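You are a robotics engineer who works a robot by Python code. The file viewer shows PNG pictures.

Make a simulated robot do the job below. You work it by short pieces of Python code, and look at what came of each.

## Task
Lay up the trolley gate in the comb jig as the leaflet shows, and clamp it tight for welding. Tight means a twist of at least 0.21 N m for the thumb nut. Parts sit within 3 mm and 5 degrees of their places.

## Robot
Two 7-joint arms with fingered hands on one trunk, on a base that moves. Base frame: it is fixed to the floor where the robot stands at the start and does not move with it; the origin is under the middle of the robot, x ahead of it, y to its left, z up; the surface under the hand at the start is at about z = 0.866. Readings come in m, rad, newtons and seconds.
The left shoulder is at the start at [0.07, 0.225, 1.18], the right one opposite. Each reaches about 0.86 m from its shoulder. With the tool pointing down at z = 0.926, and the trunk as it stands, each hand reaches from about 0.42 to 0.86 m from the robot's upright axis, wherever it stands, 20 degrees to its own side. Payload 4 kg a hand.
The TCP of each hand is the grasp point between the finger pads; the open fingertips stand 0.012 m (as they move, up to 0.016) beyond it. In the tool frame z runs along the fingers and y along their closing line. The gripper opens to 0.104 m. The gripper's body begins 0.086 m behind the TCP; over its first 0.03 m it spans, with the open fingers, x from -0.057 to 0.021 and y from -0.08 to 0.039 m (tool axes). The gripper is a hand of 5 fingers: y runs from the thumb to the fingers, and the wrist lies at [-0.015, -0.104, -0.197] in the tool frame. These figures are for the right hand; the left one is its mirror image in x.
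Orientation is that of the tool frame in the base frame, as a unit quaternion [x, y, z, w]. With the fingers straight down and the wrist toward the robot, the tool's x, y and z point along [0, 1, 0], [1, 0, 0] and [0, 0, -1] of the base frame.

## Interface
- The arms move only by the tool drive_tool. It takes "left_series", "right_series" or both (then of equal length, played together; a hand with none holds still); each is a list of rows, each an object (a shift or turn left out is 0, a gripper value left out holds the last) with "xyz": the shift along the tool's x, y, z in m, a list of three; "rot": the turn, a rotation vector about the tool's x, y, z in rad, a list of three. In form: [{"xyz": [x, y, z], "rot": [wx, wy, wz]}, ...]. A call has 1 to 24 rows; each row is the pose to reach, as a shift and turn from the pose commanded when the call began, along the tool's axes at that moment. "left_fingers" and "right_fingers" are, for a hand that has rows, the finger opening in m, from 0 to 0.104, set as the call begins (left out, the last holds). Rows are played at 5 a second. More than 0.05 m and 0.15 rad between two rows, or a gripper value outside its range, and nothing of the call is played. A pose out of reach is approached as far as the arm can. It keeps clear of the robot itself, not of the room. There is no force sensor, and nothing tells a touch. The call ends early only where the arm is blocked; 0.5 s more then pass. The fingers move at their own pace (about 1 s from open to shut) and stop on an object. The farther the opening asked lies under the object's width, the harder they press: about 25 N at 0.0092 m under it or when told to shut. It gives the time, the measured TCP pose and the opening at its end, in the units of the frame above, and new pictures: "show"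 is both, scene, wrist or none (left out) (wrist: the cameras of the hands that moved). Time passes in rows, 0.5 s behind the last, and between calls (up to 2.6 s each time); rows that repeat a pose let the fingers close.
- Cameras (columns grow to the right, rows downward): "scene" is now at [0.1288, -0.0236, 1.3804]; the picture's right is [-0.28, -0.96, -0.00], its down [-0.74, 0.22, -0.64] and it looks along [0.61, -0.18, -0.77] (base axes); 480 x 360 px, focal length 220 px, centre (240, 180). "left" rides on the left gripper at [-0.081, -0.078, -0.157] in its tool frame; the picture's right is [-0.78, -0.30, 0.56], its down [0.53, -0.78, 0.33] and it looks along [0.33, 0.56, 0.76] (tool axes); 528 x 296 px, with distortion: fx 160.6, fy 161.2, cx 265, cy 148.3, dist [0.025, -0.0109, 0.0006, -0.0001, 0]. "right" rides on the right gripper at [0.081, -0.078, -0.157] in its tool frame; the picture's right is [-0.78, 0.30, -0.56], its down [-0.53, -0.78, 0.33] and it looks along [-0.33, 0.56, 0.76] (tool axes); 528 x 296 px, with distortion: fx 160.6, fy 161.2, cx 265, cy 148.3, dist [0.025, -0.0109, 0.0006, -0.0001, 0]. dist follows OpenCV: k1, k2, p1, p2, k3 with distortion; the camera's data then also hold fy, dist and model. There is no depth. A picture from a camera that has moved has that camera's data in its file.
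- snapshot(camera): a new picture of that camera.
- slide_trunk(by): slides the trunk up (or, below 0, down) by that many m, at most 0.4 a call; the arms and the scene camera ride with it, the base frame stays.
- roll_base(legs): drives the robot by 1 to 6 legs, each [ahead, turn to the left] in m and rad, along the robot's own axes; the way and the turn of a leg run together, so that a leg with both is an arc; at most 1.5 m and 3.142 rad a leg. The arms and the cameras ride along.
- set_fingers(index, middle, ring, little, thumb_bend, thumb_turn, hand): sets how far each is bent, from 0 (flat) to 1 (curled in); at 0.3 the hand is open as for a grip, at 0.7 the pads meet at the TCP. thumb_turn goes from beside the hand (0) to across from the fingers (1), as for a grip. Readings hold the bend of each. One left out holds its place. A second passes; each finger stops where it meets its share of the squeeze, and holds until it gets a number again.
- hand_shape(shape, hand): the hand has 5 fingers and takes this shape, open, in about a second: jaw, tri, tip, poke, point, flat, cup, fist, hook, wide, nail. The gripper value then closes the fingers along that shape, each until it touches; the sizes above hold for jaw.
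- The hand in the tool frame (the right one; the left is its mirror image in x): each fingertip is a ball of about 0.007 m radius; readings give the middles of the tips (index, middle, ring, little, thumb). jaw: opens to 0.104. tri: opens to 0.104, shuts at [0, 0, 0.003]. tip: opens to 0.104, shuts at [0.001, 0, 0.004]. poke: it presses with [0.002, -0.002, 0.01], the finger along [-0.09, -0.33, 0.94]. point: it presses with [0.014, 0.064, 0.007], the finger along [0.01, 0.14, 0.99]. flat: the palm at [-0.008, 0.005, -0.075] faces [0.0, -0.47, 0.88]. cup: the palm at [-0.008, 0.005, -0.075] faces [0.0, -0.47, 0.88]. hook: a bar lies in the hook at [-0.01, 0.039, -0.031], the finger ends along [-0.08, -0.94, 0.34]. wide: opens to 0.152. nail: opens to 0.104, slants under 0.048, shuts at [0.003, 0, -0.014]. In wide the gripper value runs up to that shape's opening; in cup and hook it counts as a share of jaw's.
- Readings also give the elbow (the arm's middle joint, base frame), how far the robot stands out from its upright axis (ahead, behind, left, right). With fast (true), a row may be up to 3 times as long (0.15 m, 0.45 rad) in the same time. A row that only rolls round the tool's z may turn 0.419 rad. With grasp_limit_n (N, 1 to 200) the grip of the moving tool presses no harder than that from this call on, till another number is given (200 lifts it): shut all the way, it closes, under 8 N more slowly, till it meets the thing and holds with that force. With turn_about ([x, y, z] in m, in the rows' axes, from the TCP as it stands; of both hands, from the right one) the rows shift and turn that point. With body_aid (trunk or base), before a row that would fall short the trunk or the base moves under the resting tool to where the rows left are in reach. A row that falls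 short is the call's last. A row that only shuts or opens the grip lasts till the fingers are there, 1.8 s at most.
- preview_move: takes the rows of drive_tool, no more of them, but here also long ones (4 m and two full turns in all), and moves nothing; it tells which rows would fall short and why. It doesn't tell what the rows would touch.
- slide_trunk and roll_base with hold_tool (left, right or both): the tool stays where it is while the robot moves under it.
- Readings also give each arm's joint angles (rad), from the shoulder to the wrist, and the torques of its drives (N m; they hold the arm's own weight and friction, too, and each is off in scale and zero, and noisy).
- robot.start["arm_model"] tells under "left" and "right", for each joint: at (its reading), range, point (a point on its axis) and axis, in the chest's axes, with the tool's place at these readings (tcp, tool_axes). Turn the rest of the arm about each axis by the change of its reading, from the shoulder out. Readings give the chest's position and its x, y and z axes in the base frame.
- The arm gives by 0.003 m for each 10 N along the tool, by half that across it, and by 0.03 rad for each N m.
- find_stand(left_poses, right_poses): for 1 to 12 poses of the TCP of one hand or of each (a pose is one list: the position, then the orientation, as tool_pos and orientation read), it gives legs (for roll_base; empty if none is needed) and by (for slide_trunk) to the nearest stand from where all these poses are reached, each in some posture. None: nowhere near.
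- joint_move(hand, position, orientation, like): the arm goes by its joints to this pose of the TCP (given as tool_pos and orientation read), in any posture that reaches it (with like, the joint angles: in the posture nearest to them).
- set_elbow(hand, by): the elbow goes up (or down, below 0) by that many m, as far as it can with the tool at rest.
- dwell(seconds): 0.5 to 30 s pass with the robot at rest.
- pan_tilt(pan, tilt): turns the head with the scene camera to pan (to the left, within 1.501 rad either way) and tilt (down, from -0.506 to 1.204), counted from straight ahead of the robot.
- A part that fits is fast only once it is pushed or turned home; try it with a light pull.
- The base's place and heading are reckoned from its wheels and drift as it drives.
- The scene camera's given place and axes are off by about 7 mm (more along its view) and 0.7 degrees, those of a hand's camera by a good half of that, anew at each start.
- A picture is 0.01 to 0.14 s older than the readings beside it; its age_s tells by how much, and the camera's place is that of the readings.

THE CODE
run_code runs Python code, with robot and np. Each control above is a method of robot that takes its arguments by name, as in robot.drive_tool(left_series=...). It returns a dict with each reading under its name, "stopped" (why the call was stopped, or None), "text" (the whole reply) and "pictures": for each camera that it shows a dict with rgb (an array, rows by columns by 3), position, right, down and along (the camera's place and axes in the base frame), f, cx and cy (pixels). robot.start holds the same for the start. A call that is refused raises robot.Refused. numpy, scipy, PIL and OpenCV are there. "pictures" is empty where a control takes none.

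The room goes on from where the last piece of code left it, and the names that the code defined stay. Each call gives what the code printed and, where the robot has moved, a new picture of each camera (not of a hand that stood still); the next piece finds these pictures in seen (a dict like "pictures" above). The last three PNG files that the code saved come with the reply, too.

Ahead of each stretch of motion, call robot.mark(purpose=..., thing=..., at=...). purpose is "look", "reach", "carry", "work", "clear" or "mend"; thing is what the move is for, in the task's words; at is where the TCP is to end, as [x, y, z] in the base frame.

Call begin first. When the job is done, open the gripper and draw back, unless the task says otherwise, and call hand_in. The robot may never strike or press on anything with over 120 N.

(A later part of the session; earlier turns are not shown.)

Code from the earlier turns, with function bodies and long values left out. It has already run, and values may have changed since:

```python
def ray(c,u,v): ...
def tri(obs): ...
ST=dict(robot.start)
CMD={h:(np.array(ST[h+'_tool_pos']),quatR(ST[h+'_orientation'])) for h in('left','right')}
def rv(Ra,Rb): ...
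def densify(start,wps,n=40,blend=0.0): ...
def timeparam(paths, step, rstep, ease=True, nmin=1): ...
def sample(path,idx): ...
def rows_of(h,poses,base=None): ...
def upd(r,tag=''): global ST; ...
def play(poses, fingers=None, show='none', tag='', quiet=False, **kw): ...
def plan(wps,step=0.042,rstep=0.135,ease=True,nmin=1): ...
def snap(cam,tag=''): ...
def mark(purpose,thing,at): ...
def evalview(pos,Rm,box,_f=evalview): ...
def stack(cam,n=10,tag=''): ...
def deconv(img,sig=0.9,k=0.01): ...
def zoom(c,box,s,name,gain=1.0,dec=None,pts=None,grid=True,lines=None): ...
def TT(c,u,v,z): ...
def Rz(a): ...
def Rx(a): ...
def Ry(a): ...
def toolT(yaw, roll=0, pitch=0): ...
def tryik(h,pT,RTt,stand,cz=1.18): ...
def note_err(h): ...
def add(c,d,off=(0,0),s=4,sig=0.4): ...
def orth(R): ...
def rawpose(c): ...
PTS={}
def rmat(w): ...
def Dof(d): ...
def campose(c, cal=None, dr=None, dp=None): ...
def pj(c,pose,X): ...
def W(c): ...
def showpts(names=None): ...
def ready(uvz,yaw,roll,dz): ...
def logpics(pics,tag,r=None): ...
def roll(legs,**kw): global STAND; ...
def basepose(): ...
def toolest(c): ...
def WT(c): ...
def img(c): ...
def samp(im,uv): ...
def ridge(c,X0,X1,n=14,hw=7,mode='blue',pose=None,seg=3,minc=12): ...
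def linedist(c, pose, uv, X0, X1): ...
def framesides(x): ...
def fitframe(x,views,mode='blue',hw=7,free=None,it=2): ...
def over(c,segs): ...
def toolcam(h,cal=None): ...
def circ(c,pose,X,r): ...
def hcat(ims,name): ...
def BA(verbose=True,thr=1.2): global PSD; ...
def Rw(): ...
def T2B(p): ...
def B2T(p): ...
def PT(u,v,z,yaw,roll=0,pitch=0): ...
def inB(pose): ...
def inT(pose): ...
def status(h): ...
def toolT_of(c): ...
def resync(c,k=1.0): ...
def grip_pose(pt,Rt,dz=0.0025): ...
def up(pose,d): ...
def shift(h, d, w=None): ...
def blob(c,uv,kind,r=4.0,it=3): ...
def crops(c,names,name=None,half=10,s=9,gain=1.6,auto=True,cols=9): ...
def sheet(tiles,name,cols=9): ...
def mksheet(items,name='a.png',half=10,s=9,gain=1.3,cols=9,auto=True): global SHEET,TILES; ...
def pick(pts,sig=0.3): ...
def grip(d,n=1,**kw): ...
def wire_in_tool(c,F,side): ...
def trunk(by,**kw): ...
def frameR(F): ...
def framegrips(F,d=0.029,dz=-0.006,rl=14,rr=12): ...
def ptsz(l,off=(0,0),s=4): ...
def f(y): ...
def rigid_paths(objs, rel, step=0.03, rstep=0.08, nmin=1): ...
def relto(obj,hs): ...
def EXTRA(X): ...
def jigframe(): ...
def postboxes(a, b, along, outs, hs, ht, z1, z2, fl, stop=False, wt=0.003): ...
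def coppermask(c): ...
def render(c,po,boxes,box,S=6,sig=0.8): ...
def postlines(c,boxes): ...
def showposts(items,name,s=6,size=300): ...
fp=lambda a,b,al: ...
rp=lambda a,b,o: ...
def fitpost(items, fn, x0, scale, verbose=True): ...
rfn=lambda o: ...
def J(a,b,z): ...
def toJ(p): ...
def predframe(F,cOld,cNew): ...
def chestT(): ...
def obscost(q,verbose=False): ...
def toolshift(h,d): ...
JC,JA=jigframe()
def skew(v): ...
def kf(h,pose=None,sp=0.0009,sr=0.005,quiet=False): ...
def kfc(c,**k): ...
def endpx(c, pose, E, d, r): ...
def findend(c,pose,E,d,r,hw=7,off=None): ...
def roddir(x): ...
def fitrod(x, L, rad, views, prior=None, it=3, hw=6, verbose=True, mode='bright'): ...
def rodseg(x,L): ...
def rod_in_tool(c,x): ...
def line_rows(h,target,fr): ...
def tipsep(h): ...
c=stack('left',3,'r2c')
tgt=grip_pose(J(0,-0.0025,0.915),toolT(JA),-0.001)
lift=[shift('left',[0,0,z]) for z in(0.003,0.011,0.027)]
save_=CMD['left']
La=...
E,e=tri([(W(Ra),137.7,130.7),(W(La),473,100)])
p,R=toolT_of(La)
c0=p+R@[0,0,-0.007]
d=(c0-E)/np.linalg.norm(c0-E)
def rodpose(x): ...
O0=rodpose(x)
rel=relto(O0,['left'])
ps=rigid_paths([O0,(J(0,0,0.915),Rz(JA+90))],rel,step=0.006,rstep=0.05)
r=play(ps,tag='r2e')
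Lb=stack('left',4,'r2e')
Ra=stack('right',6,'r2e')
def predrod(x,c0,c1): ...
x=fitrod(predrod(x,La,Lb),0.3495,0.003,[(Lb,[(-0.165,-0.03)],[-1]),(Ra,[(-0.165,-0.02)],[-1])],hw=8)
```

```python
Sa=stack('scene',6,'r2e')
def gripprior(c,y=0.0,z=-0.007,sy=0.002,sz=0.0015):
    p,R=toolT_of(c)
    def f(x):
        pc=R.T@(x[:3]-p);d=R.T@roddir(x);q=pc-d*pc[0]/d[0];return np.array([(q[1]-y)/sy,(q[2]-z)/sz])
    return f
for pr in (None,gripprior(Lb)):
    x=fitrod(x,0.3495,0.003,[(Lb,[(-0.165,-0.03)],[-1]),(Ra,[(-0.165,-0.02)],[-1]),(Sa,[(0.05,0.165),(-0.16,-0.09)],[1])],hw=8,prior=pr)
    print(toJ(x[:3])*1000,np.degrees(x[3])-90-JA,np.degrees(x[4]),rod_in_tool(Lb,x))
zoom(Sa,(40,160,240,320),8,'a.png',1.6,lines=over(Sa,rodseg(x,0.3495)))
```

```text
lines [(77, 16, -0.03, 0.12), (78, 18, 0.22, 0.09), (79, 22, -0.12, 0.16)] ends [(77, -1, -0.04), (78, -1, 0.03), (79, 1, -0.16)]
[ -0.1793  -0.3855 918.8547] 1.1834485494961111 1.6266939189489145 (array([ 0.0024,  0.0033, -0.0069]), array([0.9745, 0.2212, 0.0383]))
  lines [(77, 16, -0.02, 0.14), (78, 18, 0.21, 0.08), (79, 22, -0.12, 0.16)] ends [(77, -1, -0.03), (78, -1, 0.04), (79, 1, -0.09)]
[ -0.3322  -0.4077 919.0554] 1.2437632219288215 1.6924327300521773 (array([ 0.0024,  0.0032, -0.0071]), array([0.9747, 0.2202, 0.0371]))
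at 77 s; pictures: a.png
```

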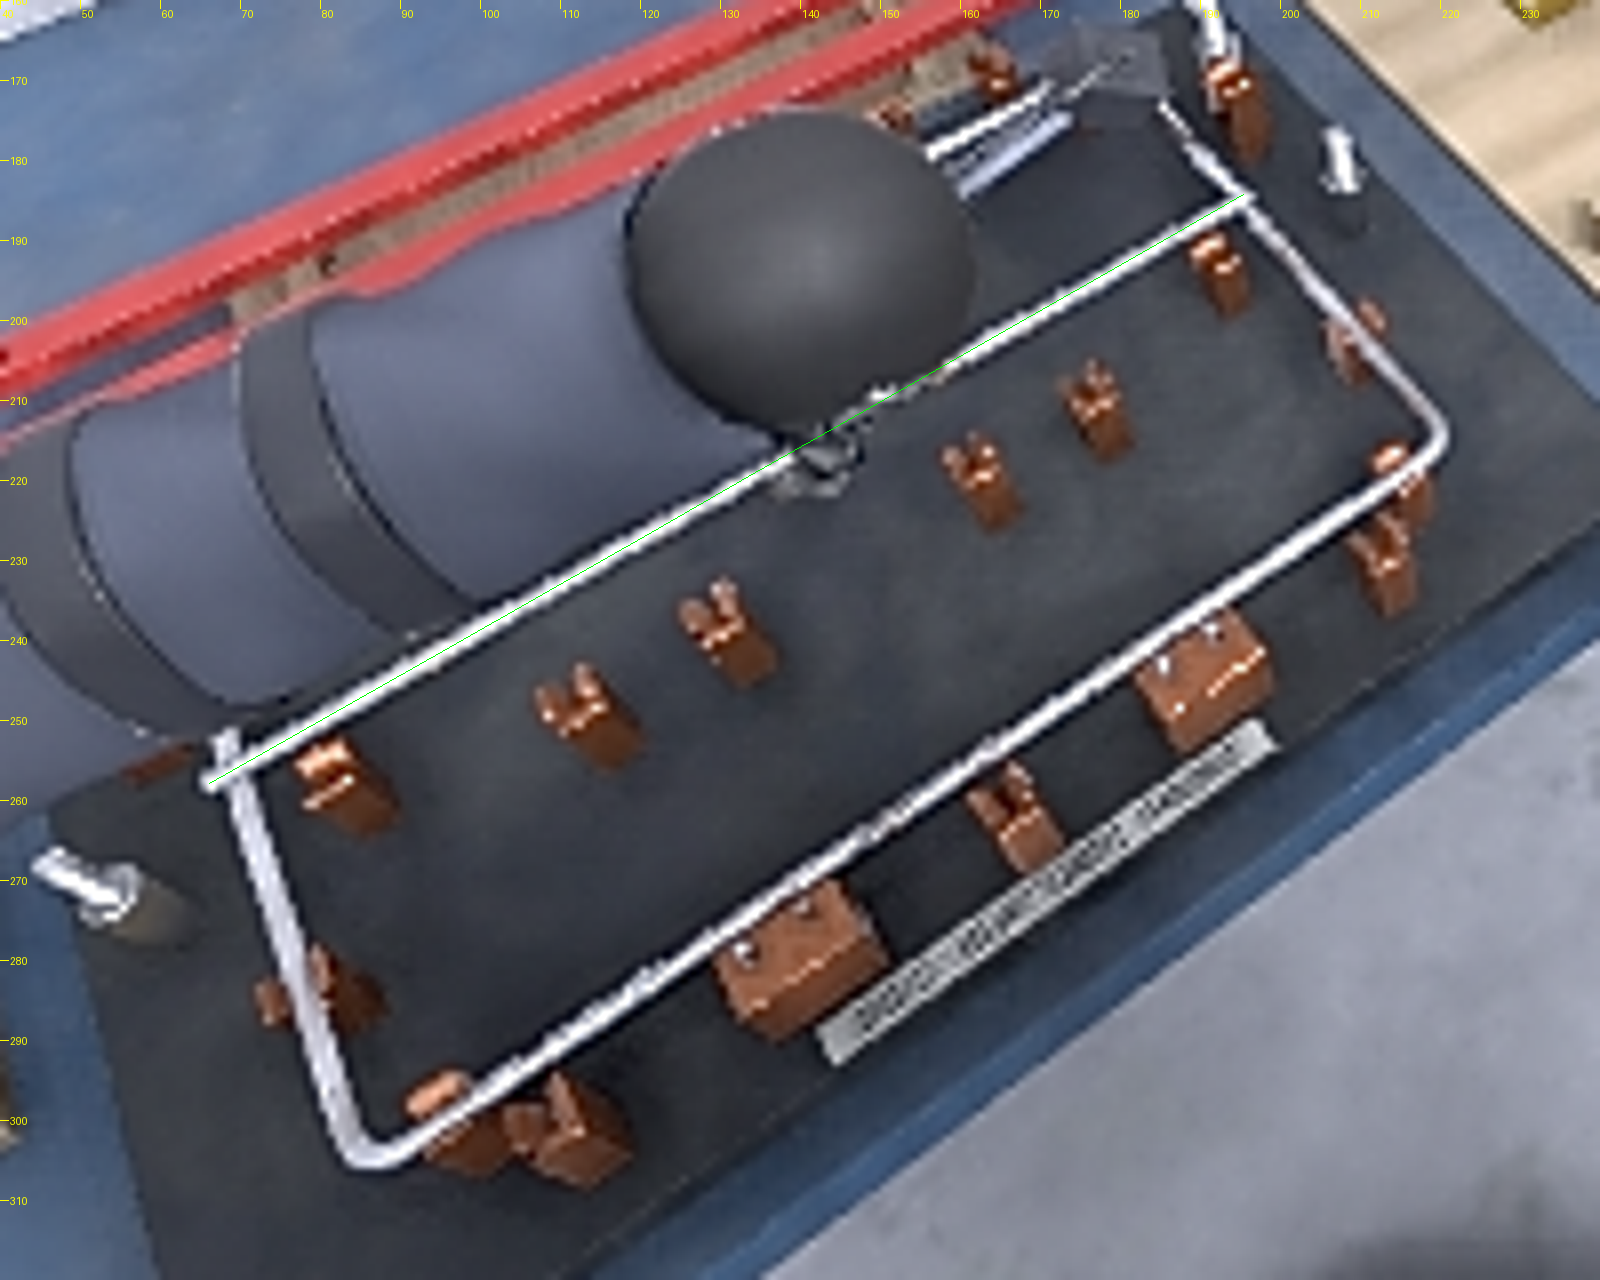

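```python
O0=rodpose(x);rel=relto(O0,['left'])
ps=rigid_paths([O0,(J(0,0,0.906),Rz(JA+90)),(J(0,0,0.8895),Rz(JA+90))],rel,step=0.007,rstep=0.03)
r=play(ps,tag='r2f')
r=grip({'left':0.014})
Lb=stack('left',4,'r2f');Ra=stack('right',6,'r2f');Sa=stack('scene',4,'r2f')
x=np.r_[J(0,0,0.891),np.radians(JA+90),0]
x=fitrod(x,0.3495,0.003,[(Lb,[(-0.14,-0.03)],[]),(Ra,[(-0.14,-0.02)],[]),(Sa,[(0.05,0.14),(-0.14,-0.09)],[])],hw=8)
print(toJ(x[:3])*1000,np.degrees(x[3])-90-JA,np.degrees(x[4]),rod_in_tool(Lb,x))
hcat([zoom(Ra,(100,60,220,180),7,None,2,(0.9,0.02)),zoom(Lb,(380,40,500,160),7,None,1.8)],'a.png')
zoom(Sa,(40,160,240,320),7,'b.png',1.6)
```

```text
L t=78.4 T=[ 0.5391 -0.1366  0.8822] err_mm=[-1.4  1.5 -2.1] rot=[ 0.005 -0.001  0.005] gap=0.0002 q=[0.995, 0.571, -1.395, 1.981, 0.454, -1.878, 1.838] tq=[14.07, 1.53, 4.81, 3.26, -0.39, -0.2, -0.01]
L t=79.7 T=[ 0.539  -0.1369  0.8821] err_mm=[-1.5  1.2 -2.2] rot=[ 0.005 -0.001  0.005] gap=0.0144 q=[0.995, 0.571, -1.396, 1.981, 0.452, -1.878, 1.838] tq=[14.67, 1.75, 4.91, 2.99, -0.35, -0.35, -0.07]
   tips [[-8.8, 13.4, 4.3], [9.4, 12.6, 3.6], [-0.2, -15.0, 3.5]] [0.64, 0.65, 0.95, 0.96, 0.65, 1.0]
  lines [(80, 13, -0.13, 0.07), (81, 15, 0.16, 0.07), (82, 15, 0.25, 0.19)] ends []
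[  0.714    0.0392 887.5796] 0.2788092516135149 0.6316293385738974 (array([ 0.001 ,  0.0047, -0.0058]), array([0.9753, 0.2189, 0.0292]))
at 80 s; pictures: scene, left, a.png, b.png
```

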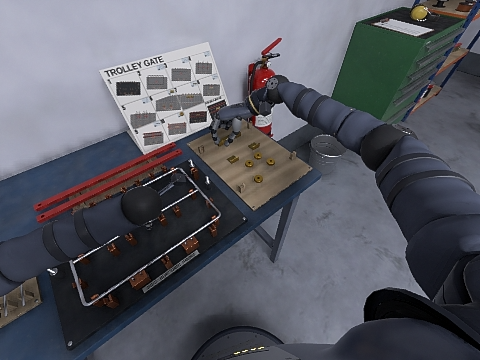

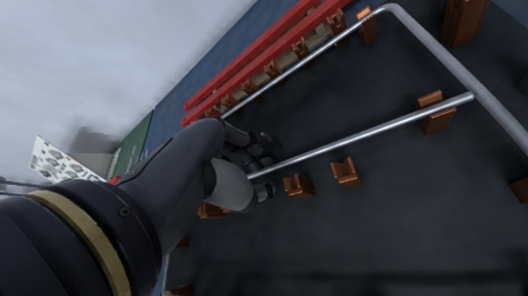

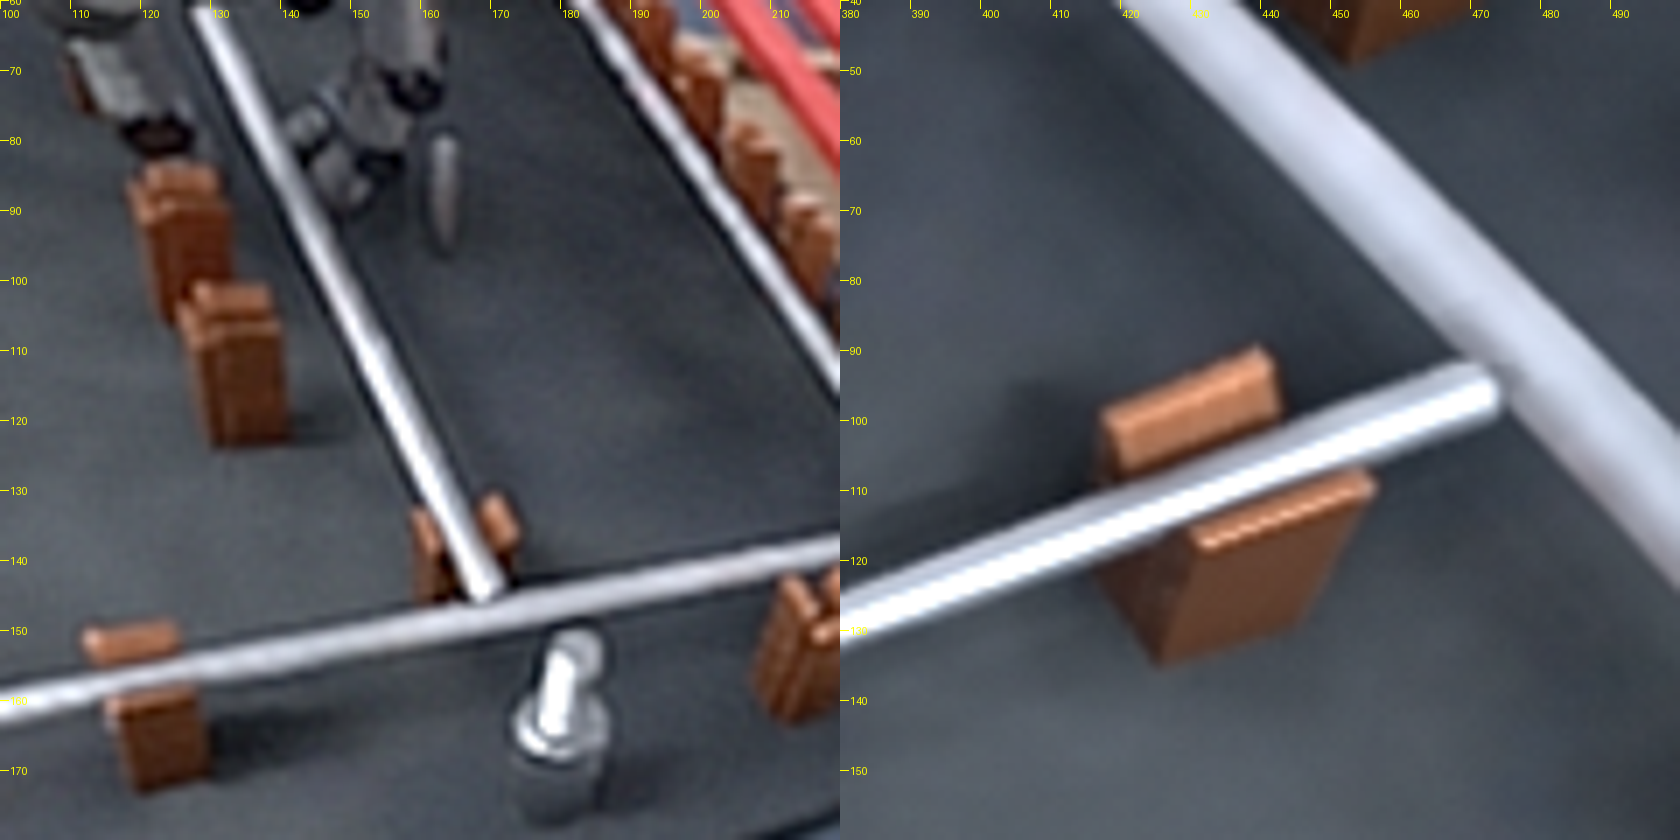

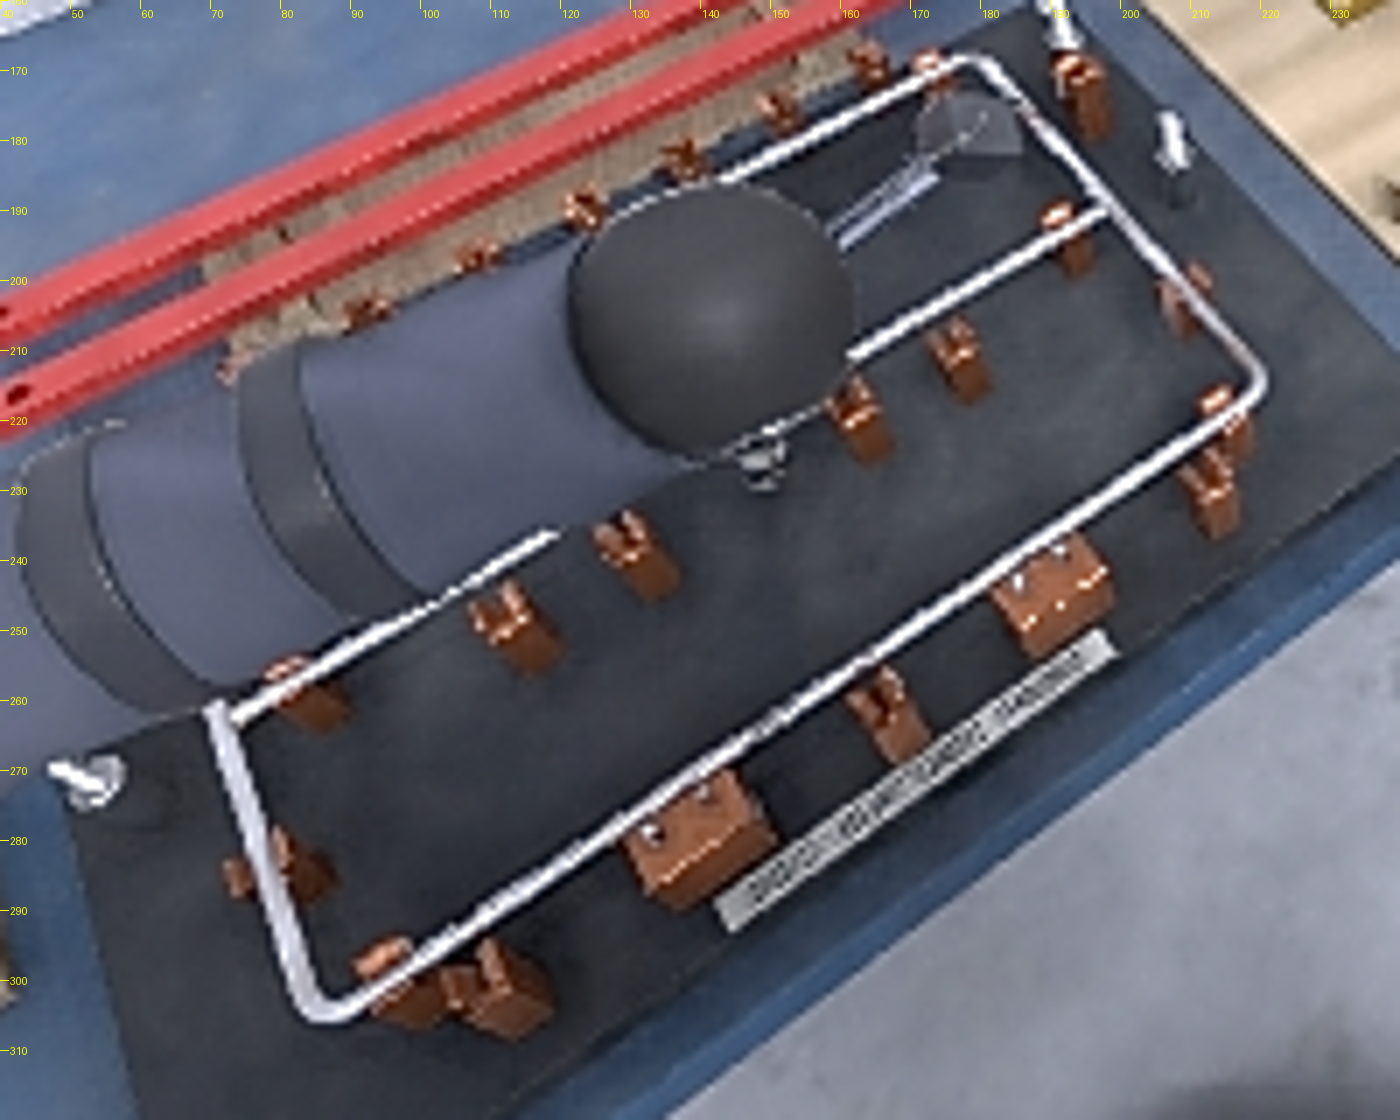

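```python
kfc(Lb,sp=0.0008)
p,R=inT(CMD['left']);a=J(0.0,toJ(p)[1],p[2])
mark('clear','cross rod',T2B(a+[0,0,0.06]))
ps=[inB((a+[0,0,0.001],toolT(JA+7))),inB((a+[0,0,0.005],toolT(JA+2))),inB((a+[0,0,0.018],toolT(JA))),inB((a+[0,0,0.04],toolT(JA-3))),inB((a+[0,0.005,0.058],toolT(JA-6)))]
r=play({'left':ps},tag='r2g')
upd(robot.hand_shape(shape='nail',hand='left'));print(ST['left_fingertips'],ST['left_finger_gap'],ST['left_bend'])
r=grip({'left':0.014})
Lb=stack('left',4,'nail');Ra=stack('right',8,'nail');Sa=stack('scene',4,'nail')
hcat([zoom(Ra,(70,0,190,120),7,None,2.2,(0.9,0.01)),zoom(Lb,(190,110,310,230),7,None,2.2)],'a.png')
zoom(Sa,(40,160,240,320),6,'b.png',1.6)
```

```text
left kf z [-1.1  1.6 -2.6] [ 4.6 -1.4  4.4] d [-0.8  1.2 -2.2] [ 2.3 -0.4 -0.3]
L t=81.2 T=[ 0.5444 -0.1334  0.9414] err_mm=[ 1.4 -1.4  1.3] rot=[ 0.    -0.003  0.004] gap=0.015 q=[1.1, 0.733, -1.346, 2.147, 0.572, -1.696, 1.566] tq=[13.78, 2.12, 5.25, 2.18, -0.32, 0.11, -0.05]
[[-0.0008, 0.0585, 0.0018], [0.0092, -0.0049, -0.0422], [0.0252, -0.0077, -0.055], [0.0373, -0.0074, -0.0622], [0.0004, -0.0582, 0.0026]] 0.0928 [0.31, 0.91, 0.95, 0.96, 0.34, 0.98]
L t=84.4 T=[ 0.5437 -0.1329  0.9406] err_mm=[ 0.7 -0.9  0.5] rot=[ 0.    -0.003  0.006] gap=0.014 q=[1.1, 0.73, -1.346, 2.149, 0.572, -1.7, 1.567] tq=[14.03, 2.54, 5.17, 2.56, -0.33, 0.04, -0.06]
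   tips [[-3.4, 13.8, -13.3], [9.3, -4.0, -47.8], [-3.5, -14.7, -14.9]] [0.73, 0.93, 0.95, 0.96, 0.5, 1.0]
at 84 s; pictures: scene, left, a.png, b.png
```

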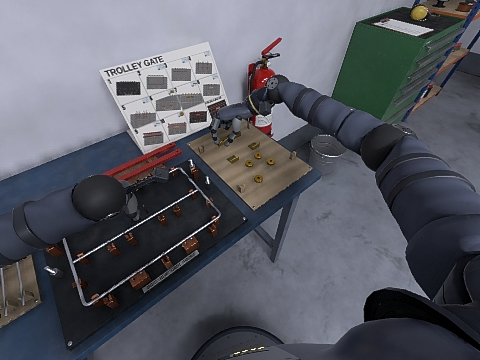

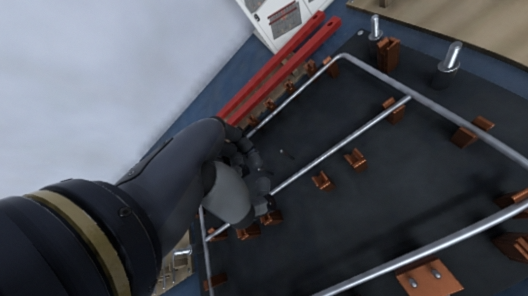

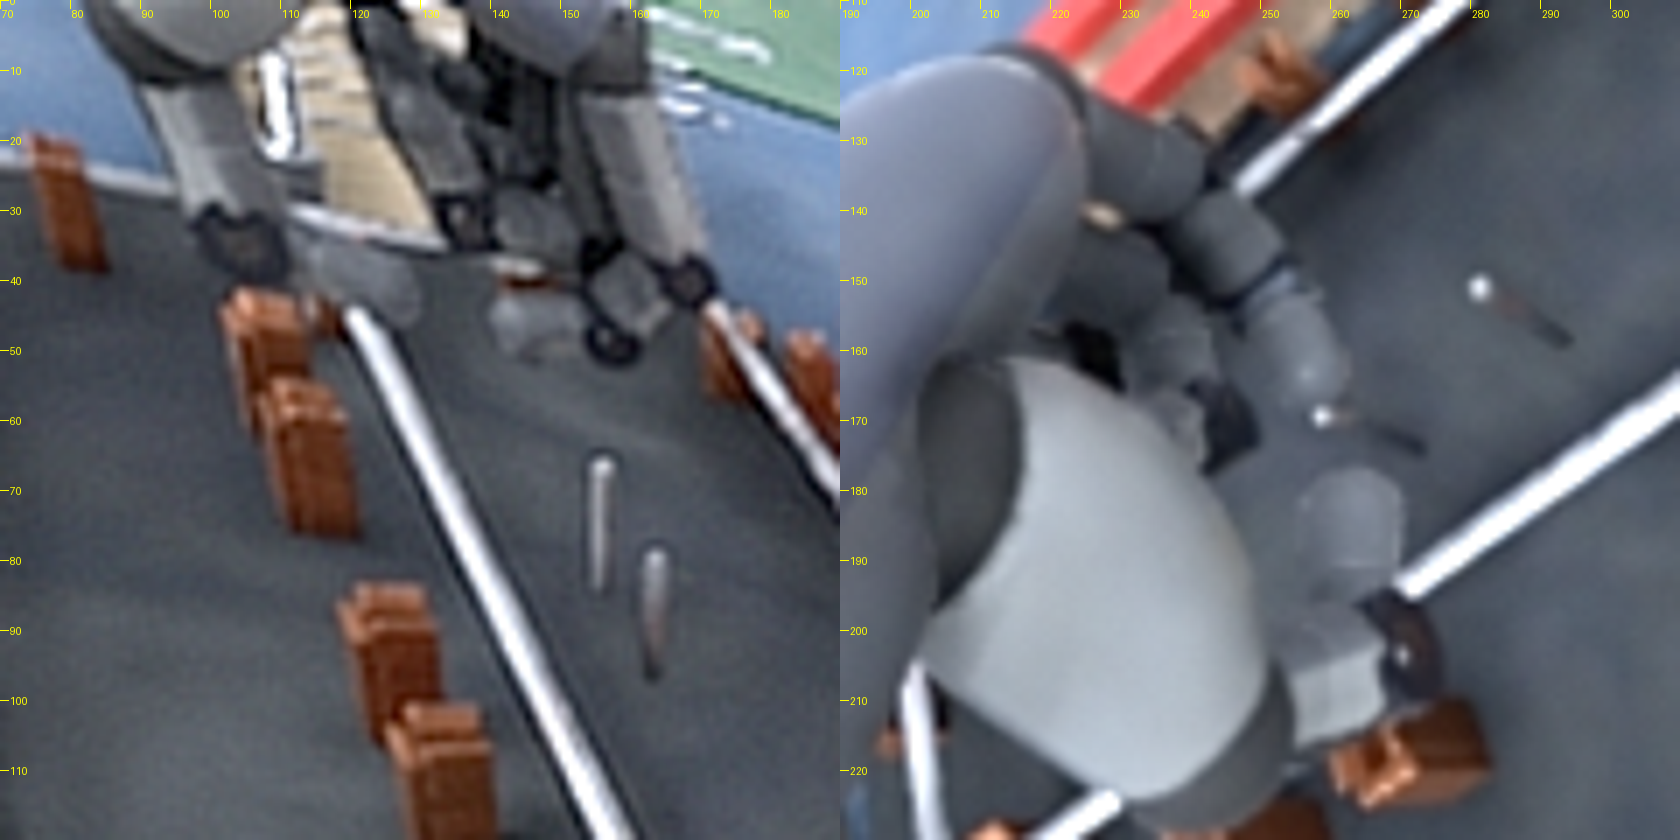

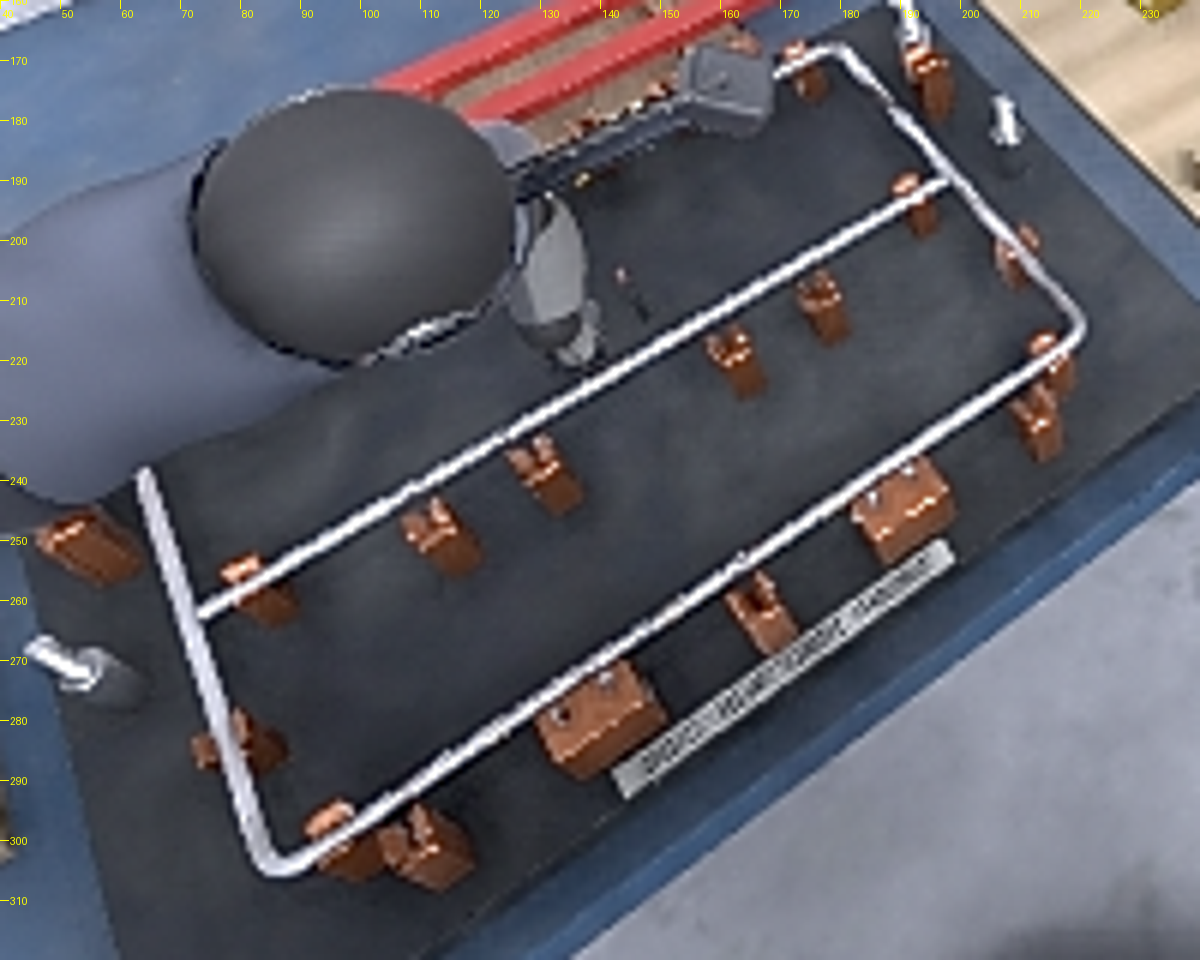

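```python
def smooth_end(ps,n=1):
    for k in range(n):
        (pa,Ra_),(pb,Rb_)=ps[-2],ps[-1];ps=ps[:-1]+[(pa*0.25+pb*0.75,Ra_@rmat(0.75*rv(Ra_,Rb_))),ps[-1]]
    return ps
def path(h,first,wps,step=0.04,rstep=0.125,last=()):
    keep=CMD[h]
    if first: CMD[h]=first[-1]
    paths=densify(CMD[h],wps);idx=timeparam([paths],step,rstep,ease=not(first and last));ps=sample(paths,idx);CMD[h]=keep
    return list(first)+ps+list(last)
RODS={k:(PTS[k+'n']+PTS[k+'f'])/2 for k in('r3','r4','r5','r6','r7','r8','r9')}
for k in RODS: RODS[k][0]=0.6048;RODS[k][2]=0.8829
print(RODS)
def reach_rod(k,first,wps,zt=0.001):
    G=grip_pose(RODS[k],toolT(-90.25),zt)
    ps=path('left',first,wps+[inB(up(G,0.05)),inB(up(G,0.032))],last=[inB(up(G,z)) for z in(0.016,0.006,0.0015,0)])
    return G,ps
mark('reach','long rod',T2B(RODS['r3']))
upd(robot.hand_shape(shape='tri',hand='left'))
G,ps=reach_rod('r3',[],[PT(0.57,0.08,0.96,-55),PT(0.60,0.30,0.95,-88)])
print(len(ps))
r=play({'left':ps},{'left':0.013},tag='r3a')
c=stack('left',4,'r3a');kfc(c)
xr=fitrod(np.r_[RODS['r3'],-0.004,0],0.29,0.002,[(c,[(-0.14,-0.085),(-0.05,-0.025)],[-1])],prior=lambda y:np.array([(y[2]-0.8829)/0.0003,y[4]/0.001]))
print(xr,rod_in_tool(c,xr))
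```

```text
{'r3': array([0.6048, 0.3434, 0.8829]), 'r4': array([0.6048, 0.3106, 0.8829]), 'r5': array([0.6048, 0.2787, 0.8829]), 'r6': array([0.6048, 0.2473, 0.8829]), 'r7': array([0.6048, 0.2154, 0.8829]), 'r8': array([0.6048, 0.1832, 0.8829]), 'r9': array([0.6048, 0.1519, 0.8829])}
19
L t=89.4 T=[0.603  0.342  0.8859] err_mm=[-1.8 -1.4  2. ] rot=[-0.004  0.002  0.002] gap=0.0119 q=[0.922, 1.511, -1.396, 1.031, 2.463, -1.319, -1.939] tq=[6.02, 9.92, 3.84, -0.96, 0.89, -0.17, -0.11]
left kf z [-1.1 -0.6  1.8] [-4.4  0.5  2.3] d [-0.8 -0.4  1.2] [ 0.1 -0.   0.5]
  lines [(86, 9, -0.01, 0.06)] ends [(86, -1, 0.0)]
[ 0.6054  0.344   0.8829 -0.0006  0.    ] (array([ 0.0017, -0.0013,  0.0027]), array([ 1.    , -0.0015, -0.0004]))
at 89 s; pictures: scene, left
```

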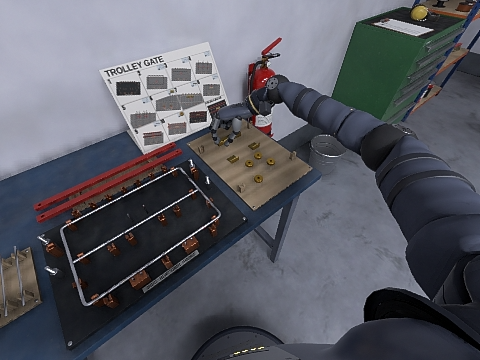

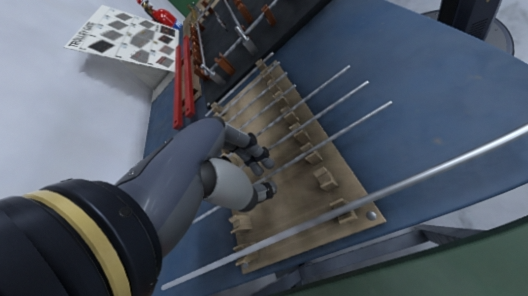

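```python
def close_at(h,target,gap,n=4,**kw):
    r=play({h:[target]*n},{h:gap},tag='close',**kw);print('sep',tipsep(h),np.round(np.array(ST[h+'_fingertips'])[[0,1,4]]*1000,1).tolist());return r
pc,_=rod_in_tool(c,xr)
r=close_at('left',toolshift('left',pc-[0.0003,-0.0005,0.0005]),0.001,grasp_limit_n=7)
c1=stack('left',3,'r3b')
if tipsep('left')<0.019:
    mark('carry','long rod',T2B(J(0,-0.135,0.92)))
    r=play({'left':[shift('left',[0,0,z]) for z in(0.003,0.011,0.022,0.03)]},tag='r3c');print('sep',tipsep('left'))
c2=stack('left',4,'r3c')
p,R=toolT_of(c2);x=np.r_[p+R@[0,0,-0.001],-0.004,0]
x=fitrod(x,0.29,0.002,[(c2,[(-0.14,-0.025),(0.075,0.11)],[-1])],prior=gripprior(c2,-0.0005,-0.0015,0.001,0.003),hw=7)
print(rod_in_tool(c2,x))
hcat([zoom(c1,(180,70,410,240),4,None,1.6),zoom(c2,(180,70,410,240),4,None,1.6,lines=over(c2,rodseg(x,0.29)))],'a.png')
```

```text
L t=90.7 T=[0.6049 0.3435 0.8809] err_mm=[-0.5 -0.2 -2. ] rot=[-0.002  0.002  0.001] gap=0.0 q=[0.916, 1.503, -1.398, 1.021, 2.464, -1.318, -1.946] tq=[7.57, 11.91, 4.59, -1.32, 0.92, -0.18, -0.11]
sep 0.011550000000000001 [[-7.5, 4.2, 5.4], [9.6, 4.3, 2.0], [-0.1, -7.3, 1.9]]
L t=92.0 T=[0.6049 0.3439 0.9118] err_mm=[-0.5  0.1 -1.1] rot=[-0.003  0.004  0.001] gap=0.0 q=[0.955, 1.545, -1.354, 1.07, 2.416, -1.361, -1.881] tq=[7.74, 10.46, 5.33, -1.16, 1.0, -0.32, -0.02]
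sep 0.00855
  lines [] ends []
(array([-0.    , -0.0005, -0.0015]), array([ 1.    ,  0.0017, -0.0024]))
at 92 s; pictures: scene, left, a.png
```

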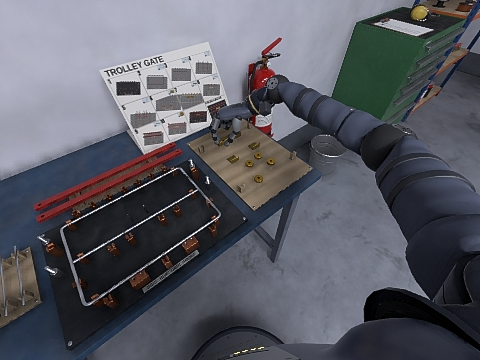

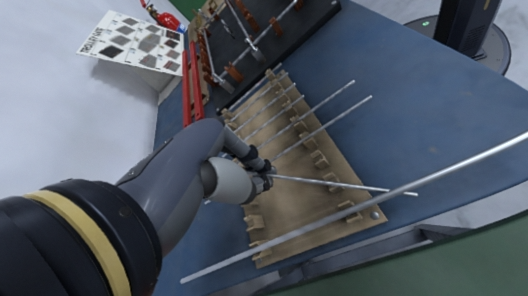

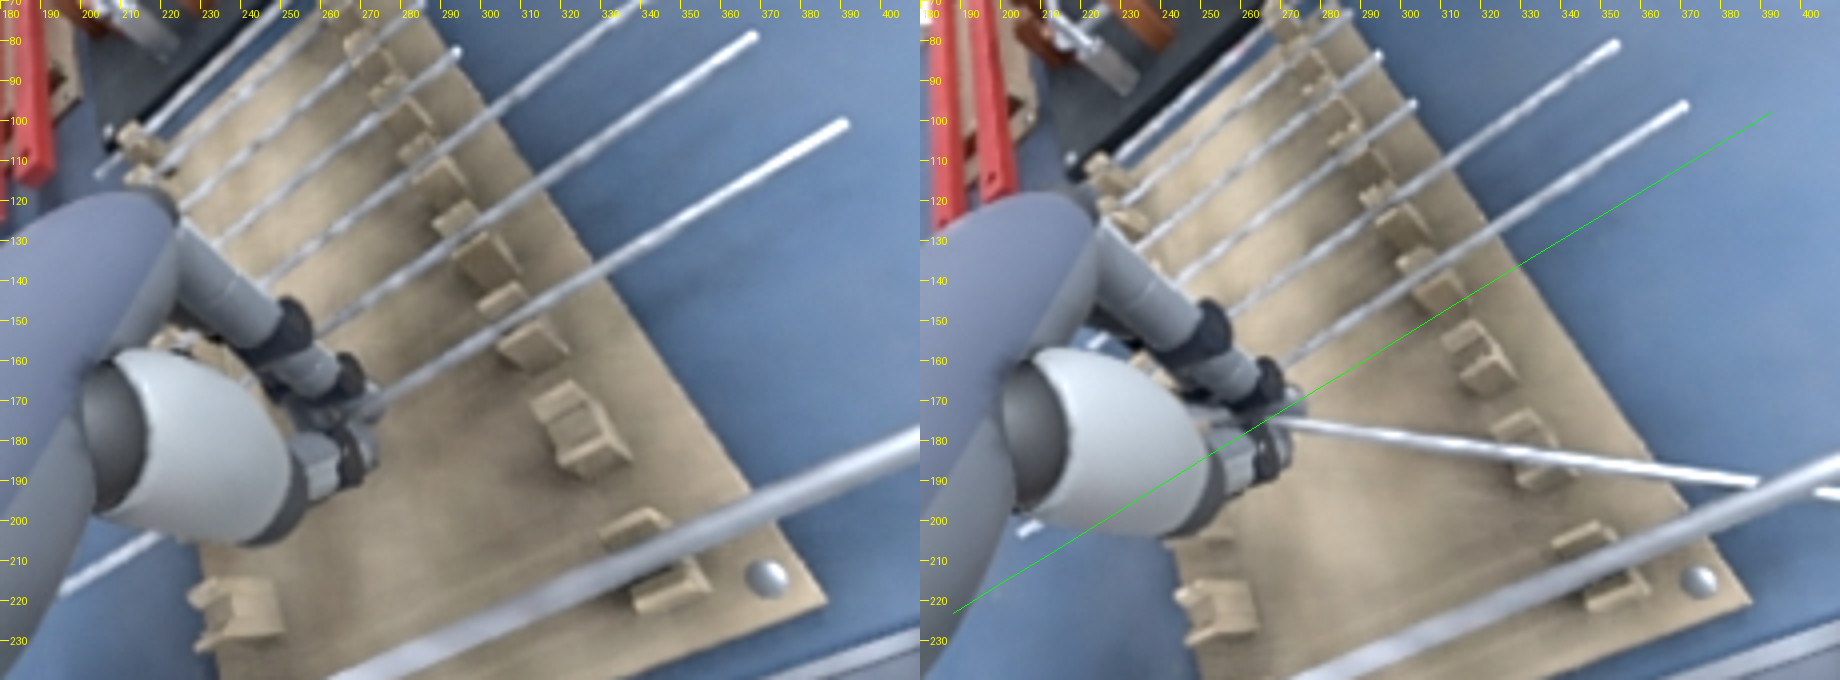

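```python
mark('look','long rod',CMD['left'][0])
r=robot.pan_tilt(pan=0.42,tilt=0.88);upd(r,'pan')
Sb=stack('scene',6,'r3d');c2=stack('left',4,'r3d')
p,R=toolT_of(c2);g=p+R@[0,0,-0.006];w=W(c2);rr=ray(w,417,194);o=w['position']
for L_ in(0.14,0.145,0.15):
    b=rr@(o-g);t=np.roots([1,2*b,(o-g)@(o-g)-L_**2]);print([np.round(o+rr*k,4) for k in t])
zoom(Sb,(40,120,260,300),7,'a.png',1.4);zoom(c2,(170,100,450,260),6,'b.png',1.6)
```

```text
[array([0.4907, 0.4157, 0.8832]), array([0.5077, 0.4203, 0.9814])]
[array([0.4886, 0.4151, 0.8707]), array([0.5099, 0.4209, 0.9938])]
[array([0.4867, 0.4146, 0.86  ]), array([0.5117, 0.4214, 1.0045])]
at 93 s; pictures: scene, a.png, b.png
```

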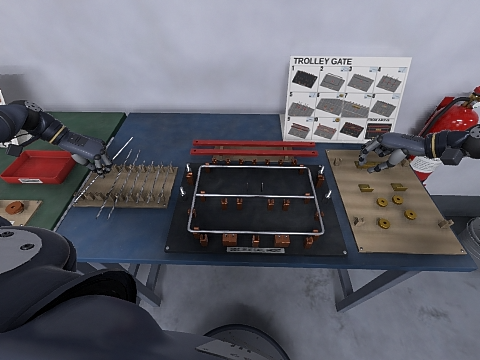

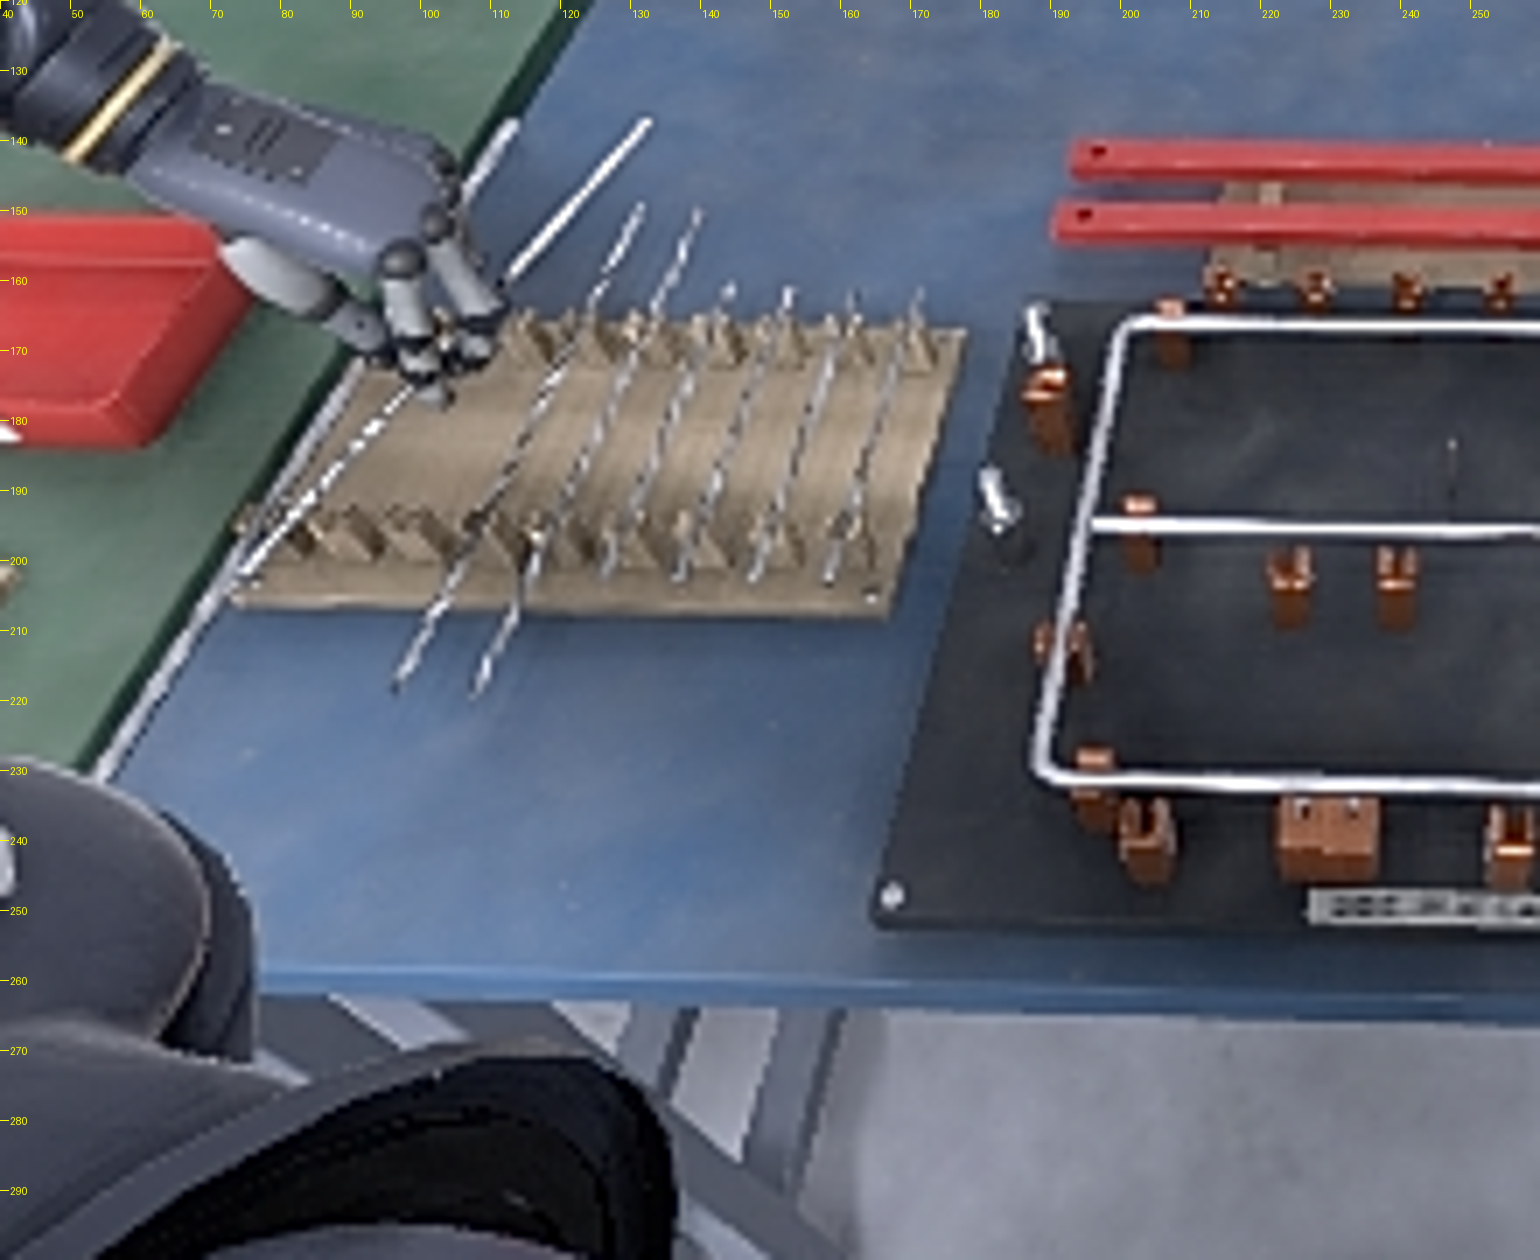

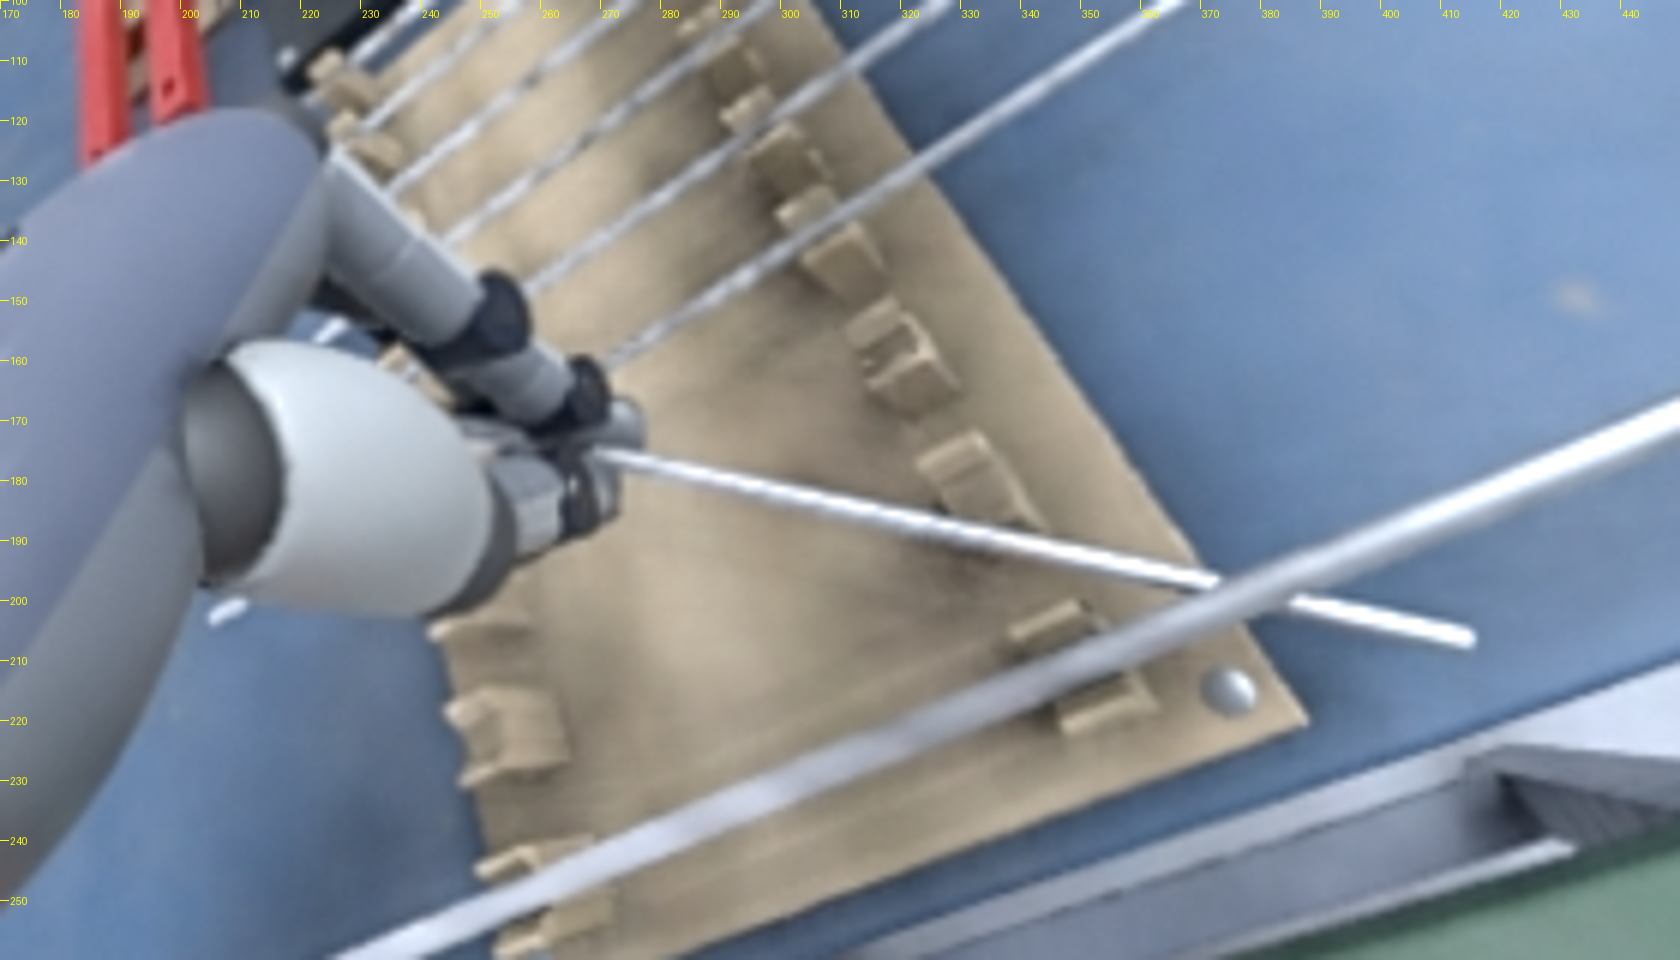

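```python
add(Sb,dict(sFL=(892,895),rkFR=(871,597),hAL=(1085,215),hBL=(1098,152),stFL=(989,474,.6),stBL=(1035,311,.6),t1=(1305,808),t2=(1355,807),pinL=(1453,444),r9n=(828,580),r4n=(394,689),r5n=(478,692),r4f=(642,205),r5f=(699,209),r1f=(513,122)),(40,120),7,0.5)
BA(Sb['id'])
x=np.r_[0.605,0.344,0.917,np.radians(-31),np.radians(24)]
x=fitrod(x,0.29,0.002,[(c2,[(-0.14,-0.125),(-0.09,-0.02)],[-1]),(Sb,[(-0.1,-0.02),(0.04,0.14)],[1])],hw=8,it=4)
print(x,np.degrees(x[3:]),rodseg(x,0.29),rod_in_tool(c2,x))
hcat([zoom(Sb,(60,125,150,215),7,None,1.4,lines=over(Sb,rodseg(x,0.29))),zoom(c2,(200,110,430,240),5,None,1.6,lines=over(c2,rodseg(x,0.29)))],'a.png')
```

```text
scene [ 0.2  7.  -4.1 11.9  3.   7.3] sd [1.1 1.4 1.  2.  1.4 0.9]
left [ 2.1  1.  -1.9 -4.3 -4.6  1. ] sd [0.5 0.5 0.8 1.2 0.9 1. ]
right [-2.6 -1.   2.7  0.6 -1.7 -5. ] sd [0.4 0.4 0.8 1.1 1.  0.9]
drift 2 [  1.   -1.5 -10.3]
drift 3 [-2.9 -1.6  8.7]
drift 4 [-2.1 -0.5 -3.7]
drift 5 [-2.8 -0.2  0.9]
90 scene r3d rms 0.31 [-0.1  0.1 -0.   0.   0.   0.1] []
  lines [(91, 11, -0.02, 0.1), (90, 22, -0.0, 0.19)] ends [(91, -1, 0.06), (90, 1, 0.35)]
[ 0.6046  0.3418  0.9186 -0.6411  0.3638] [-36.7326  20.8415] [(array([0.496 , 0.4228, 0.867 ]), array([0.7133, 0.2607, 0.9702]))] (array([-0.0007,  0.0017, -0.0072]), array([ 0.7493,  0.5583, -0.3562]))
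at 93 s; pictures: a.png
```

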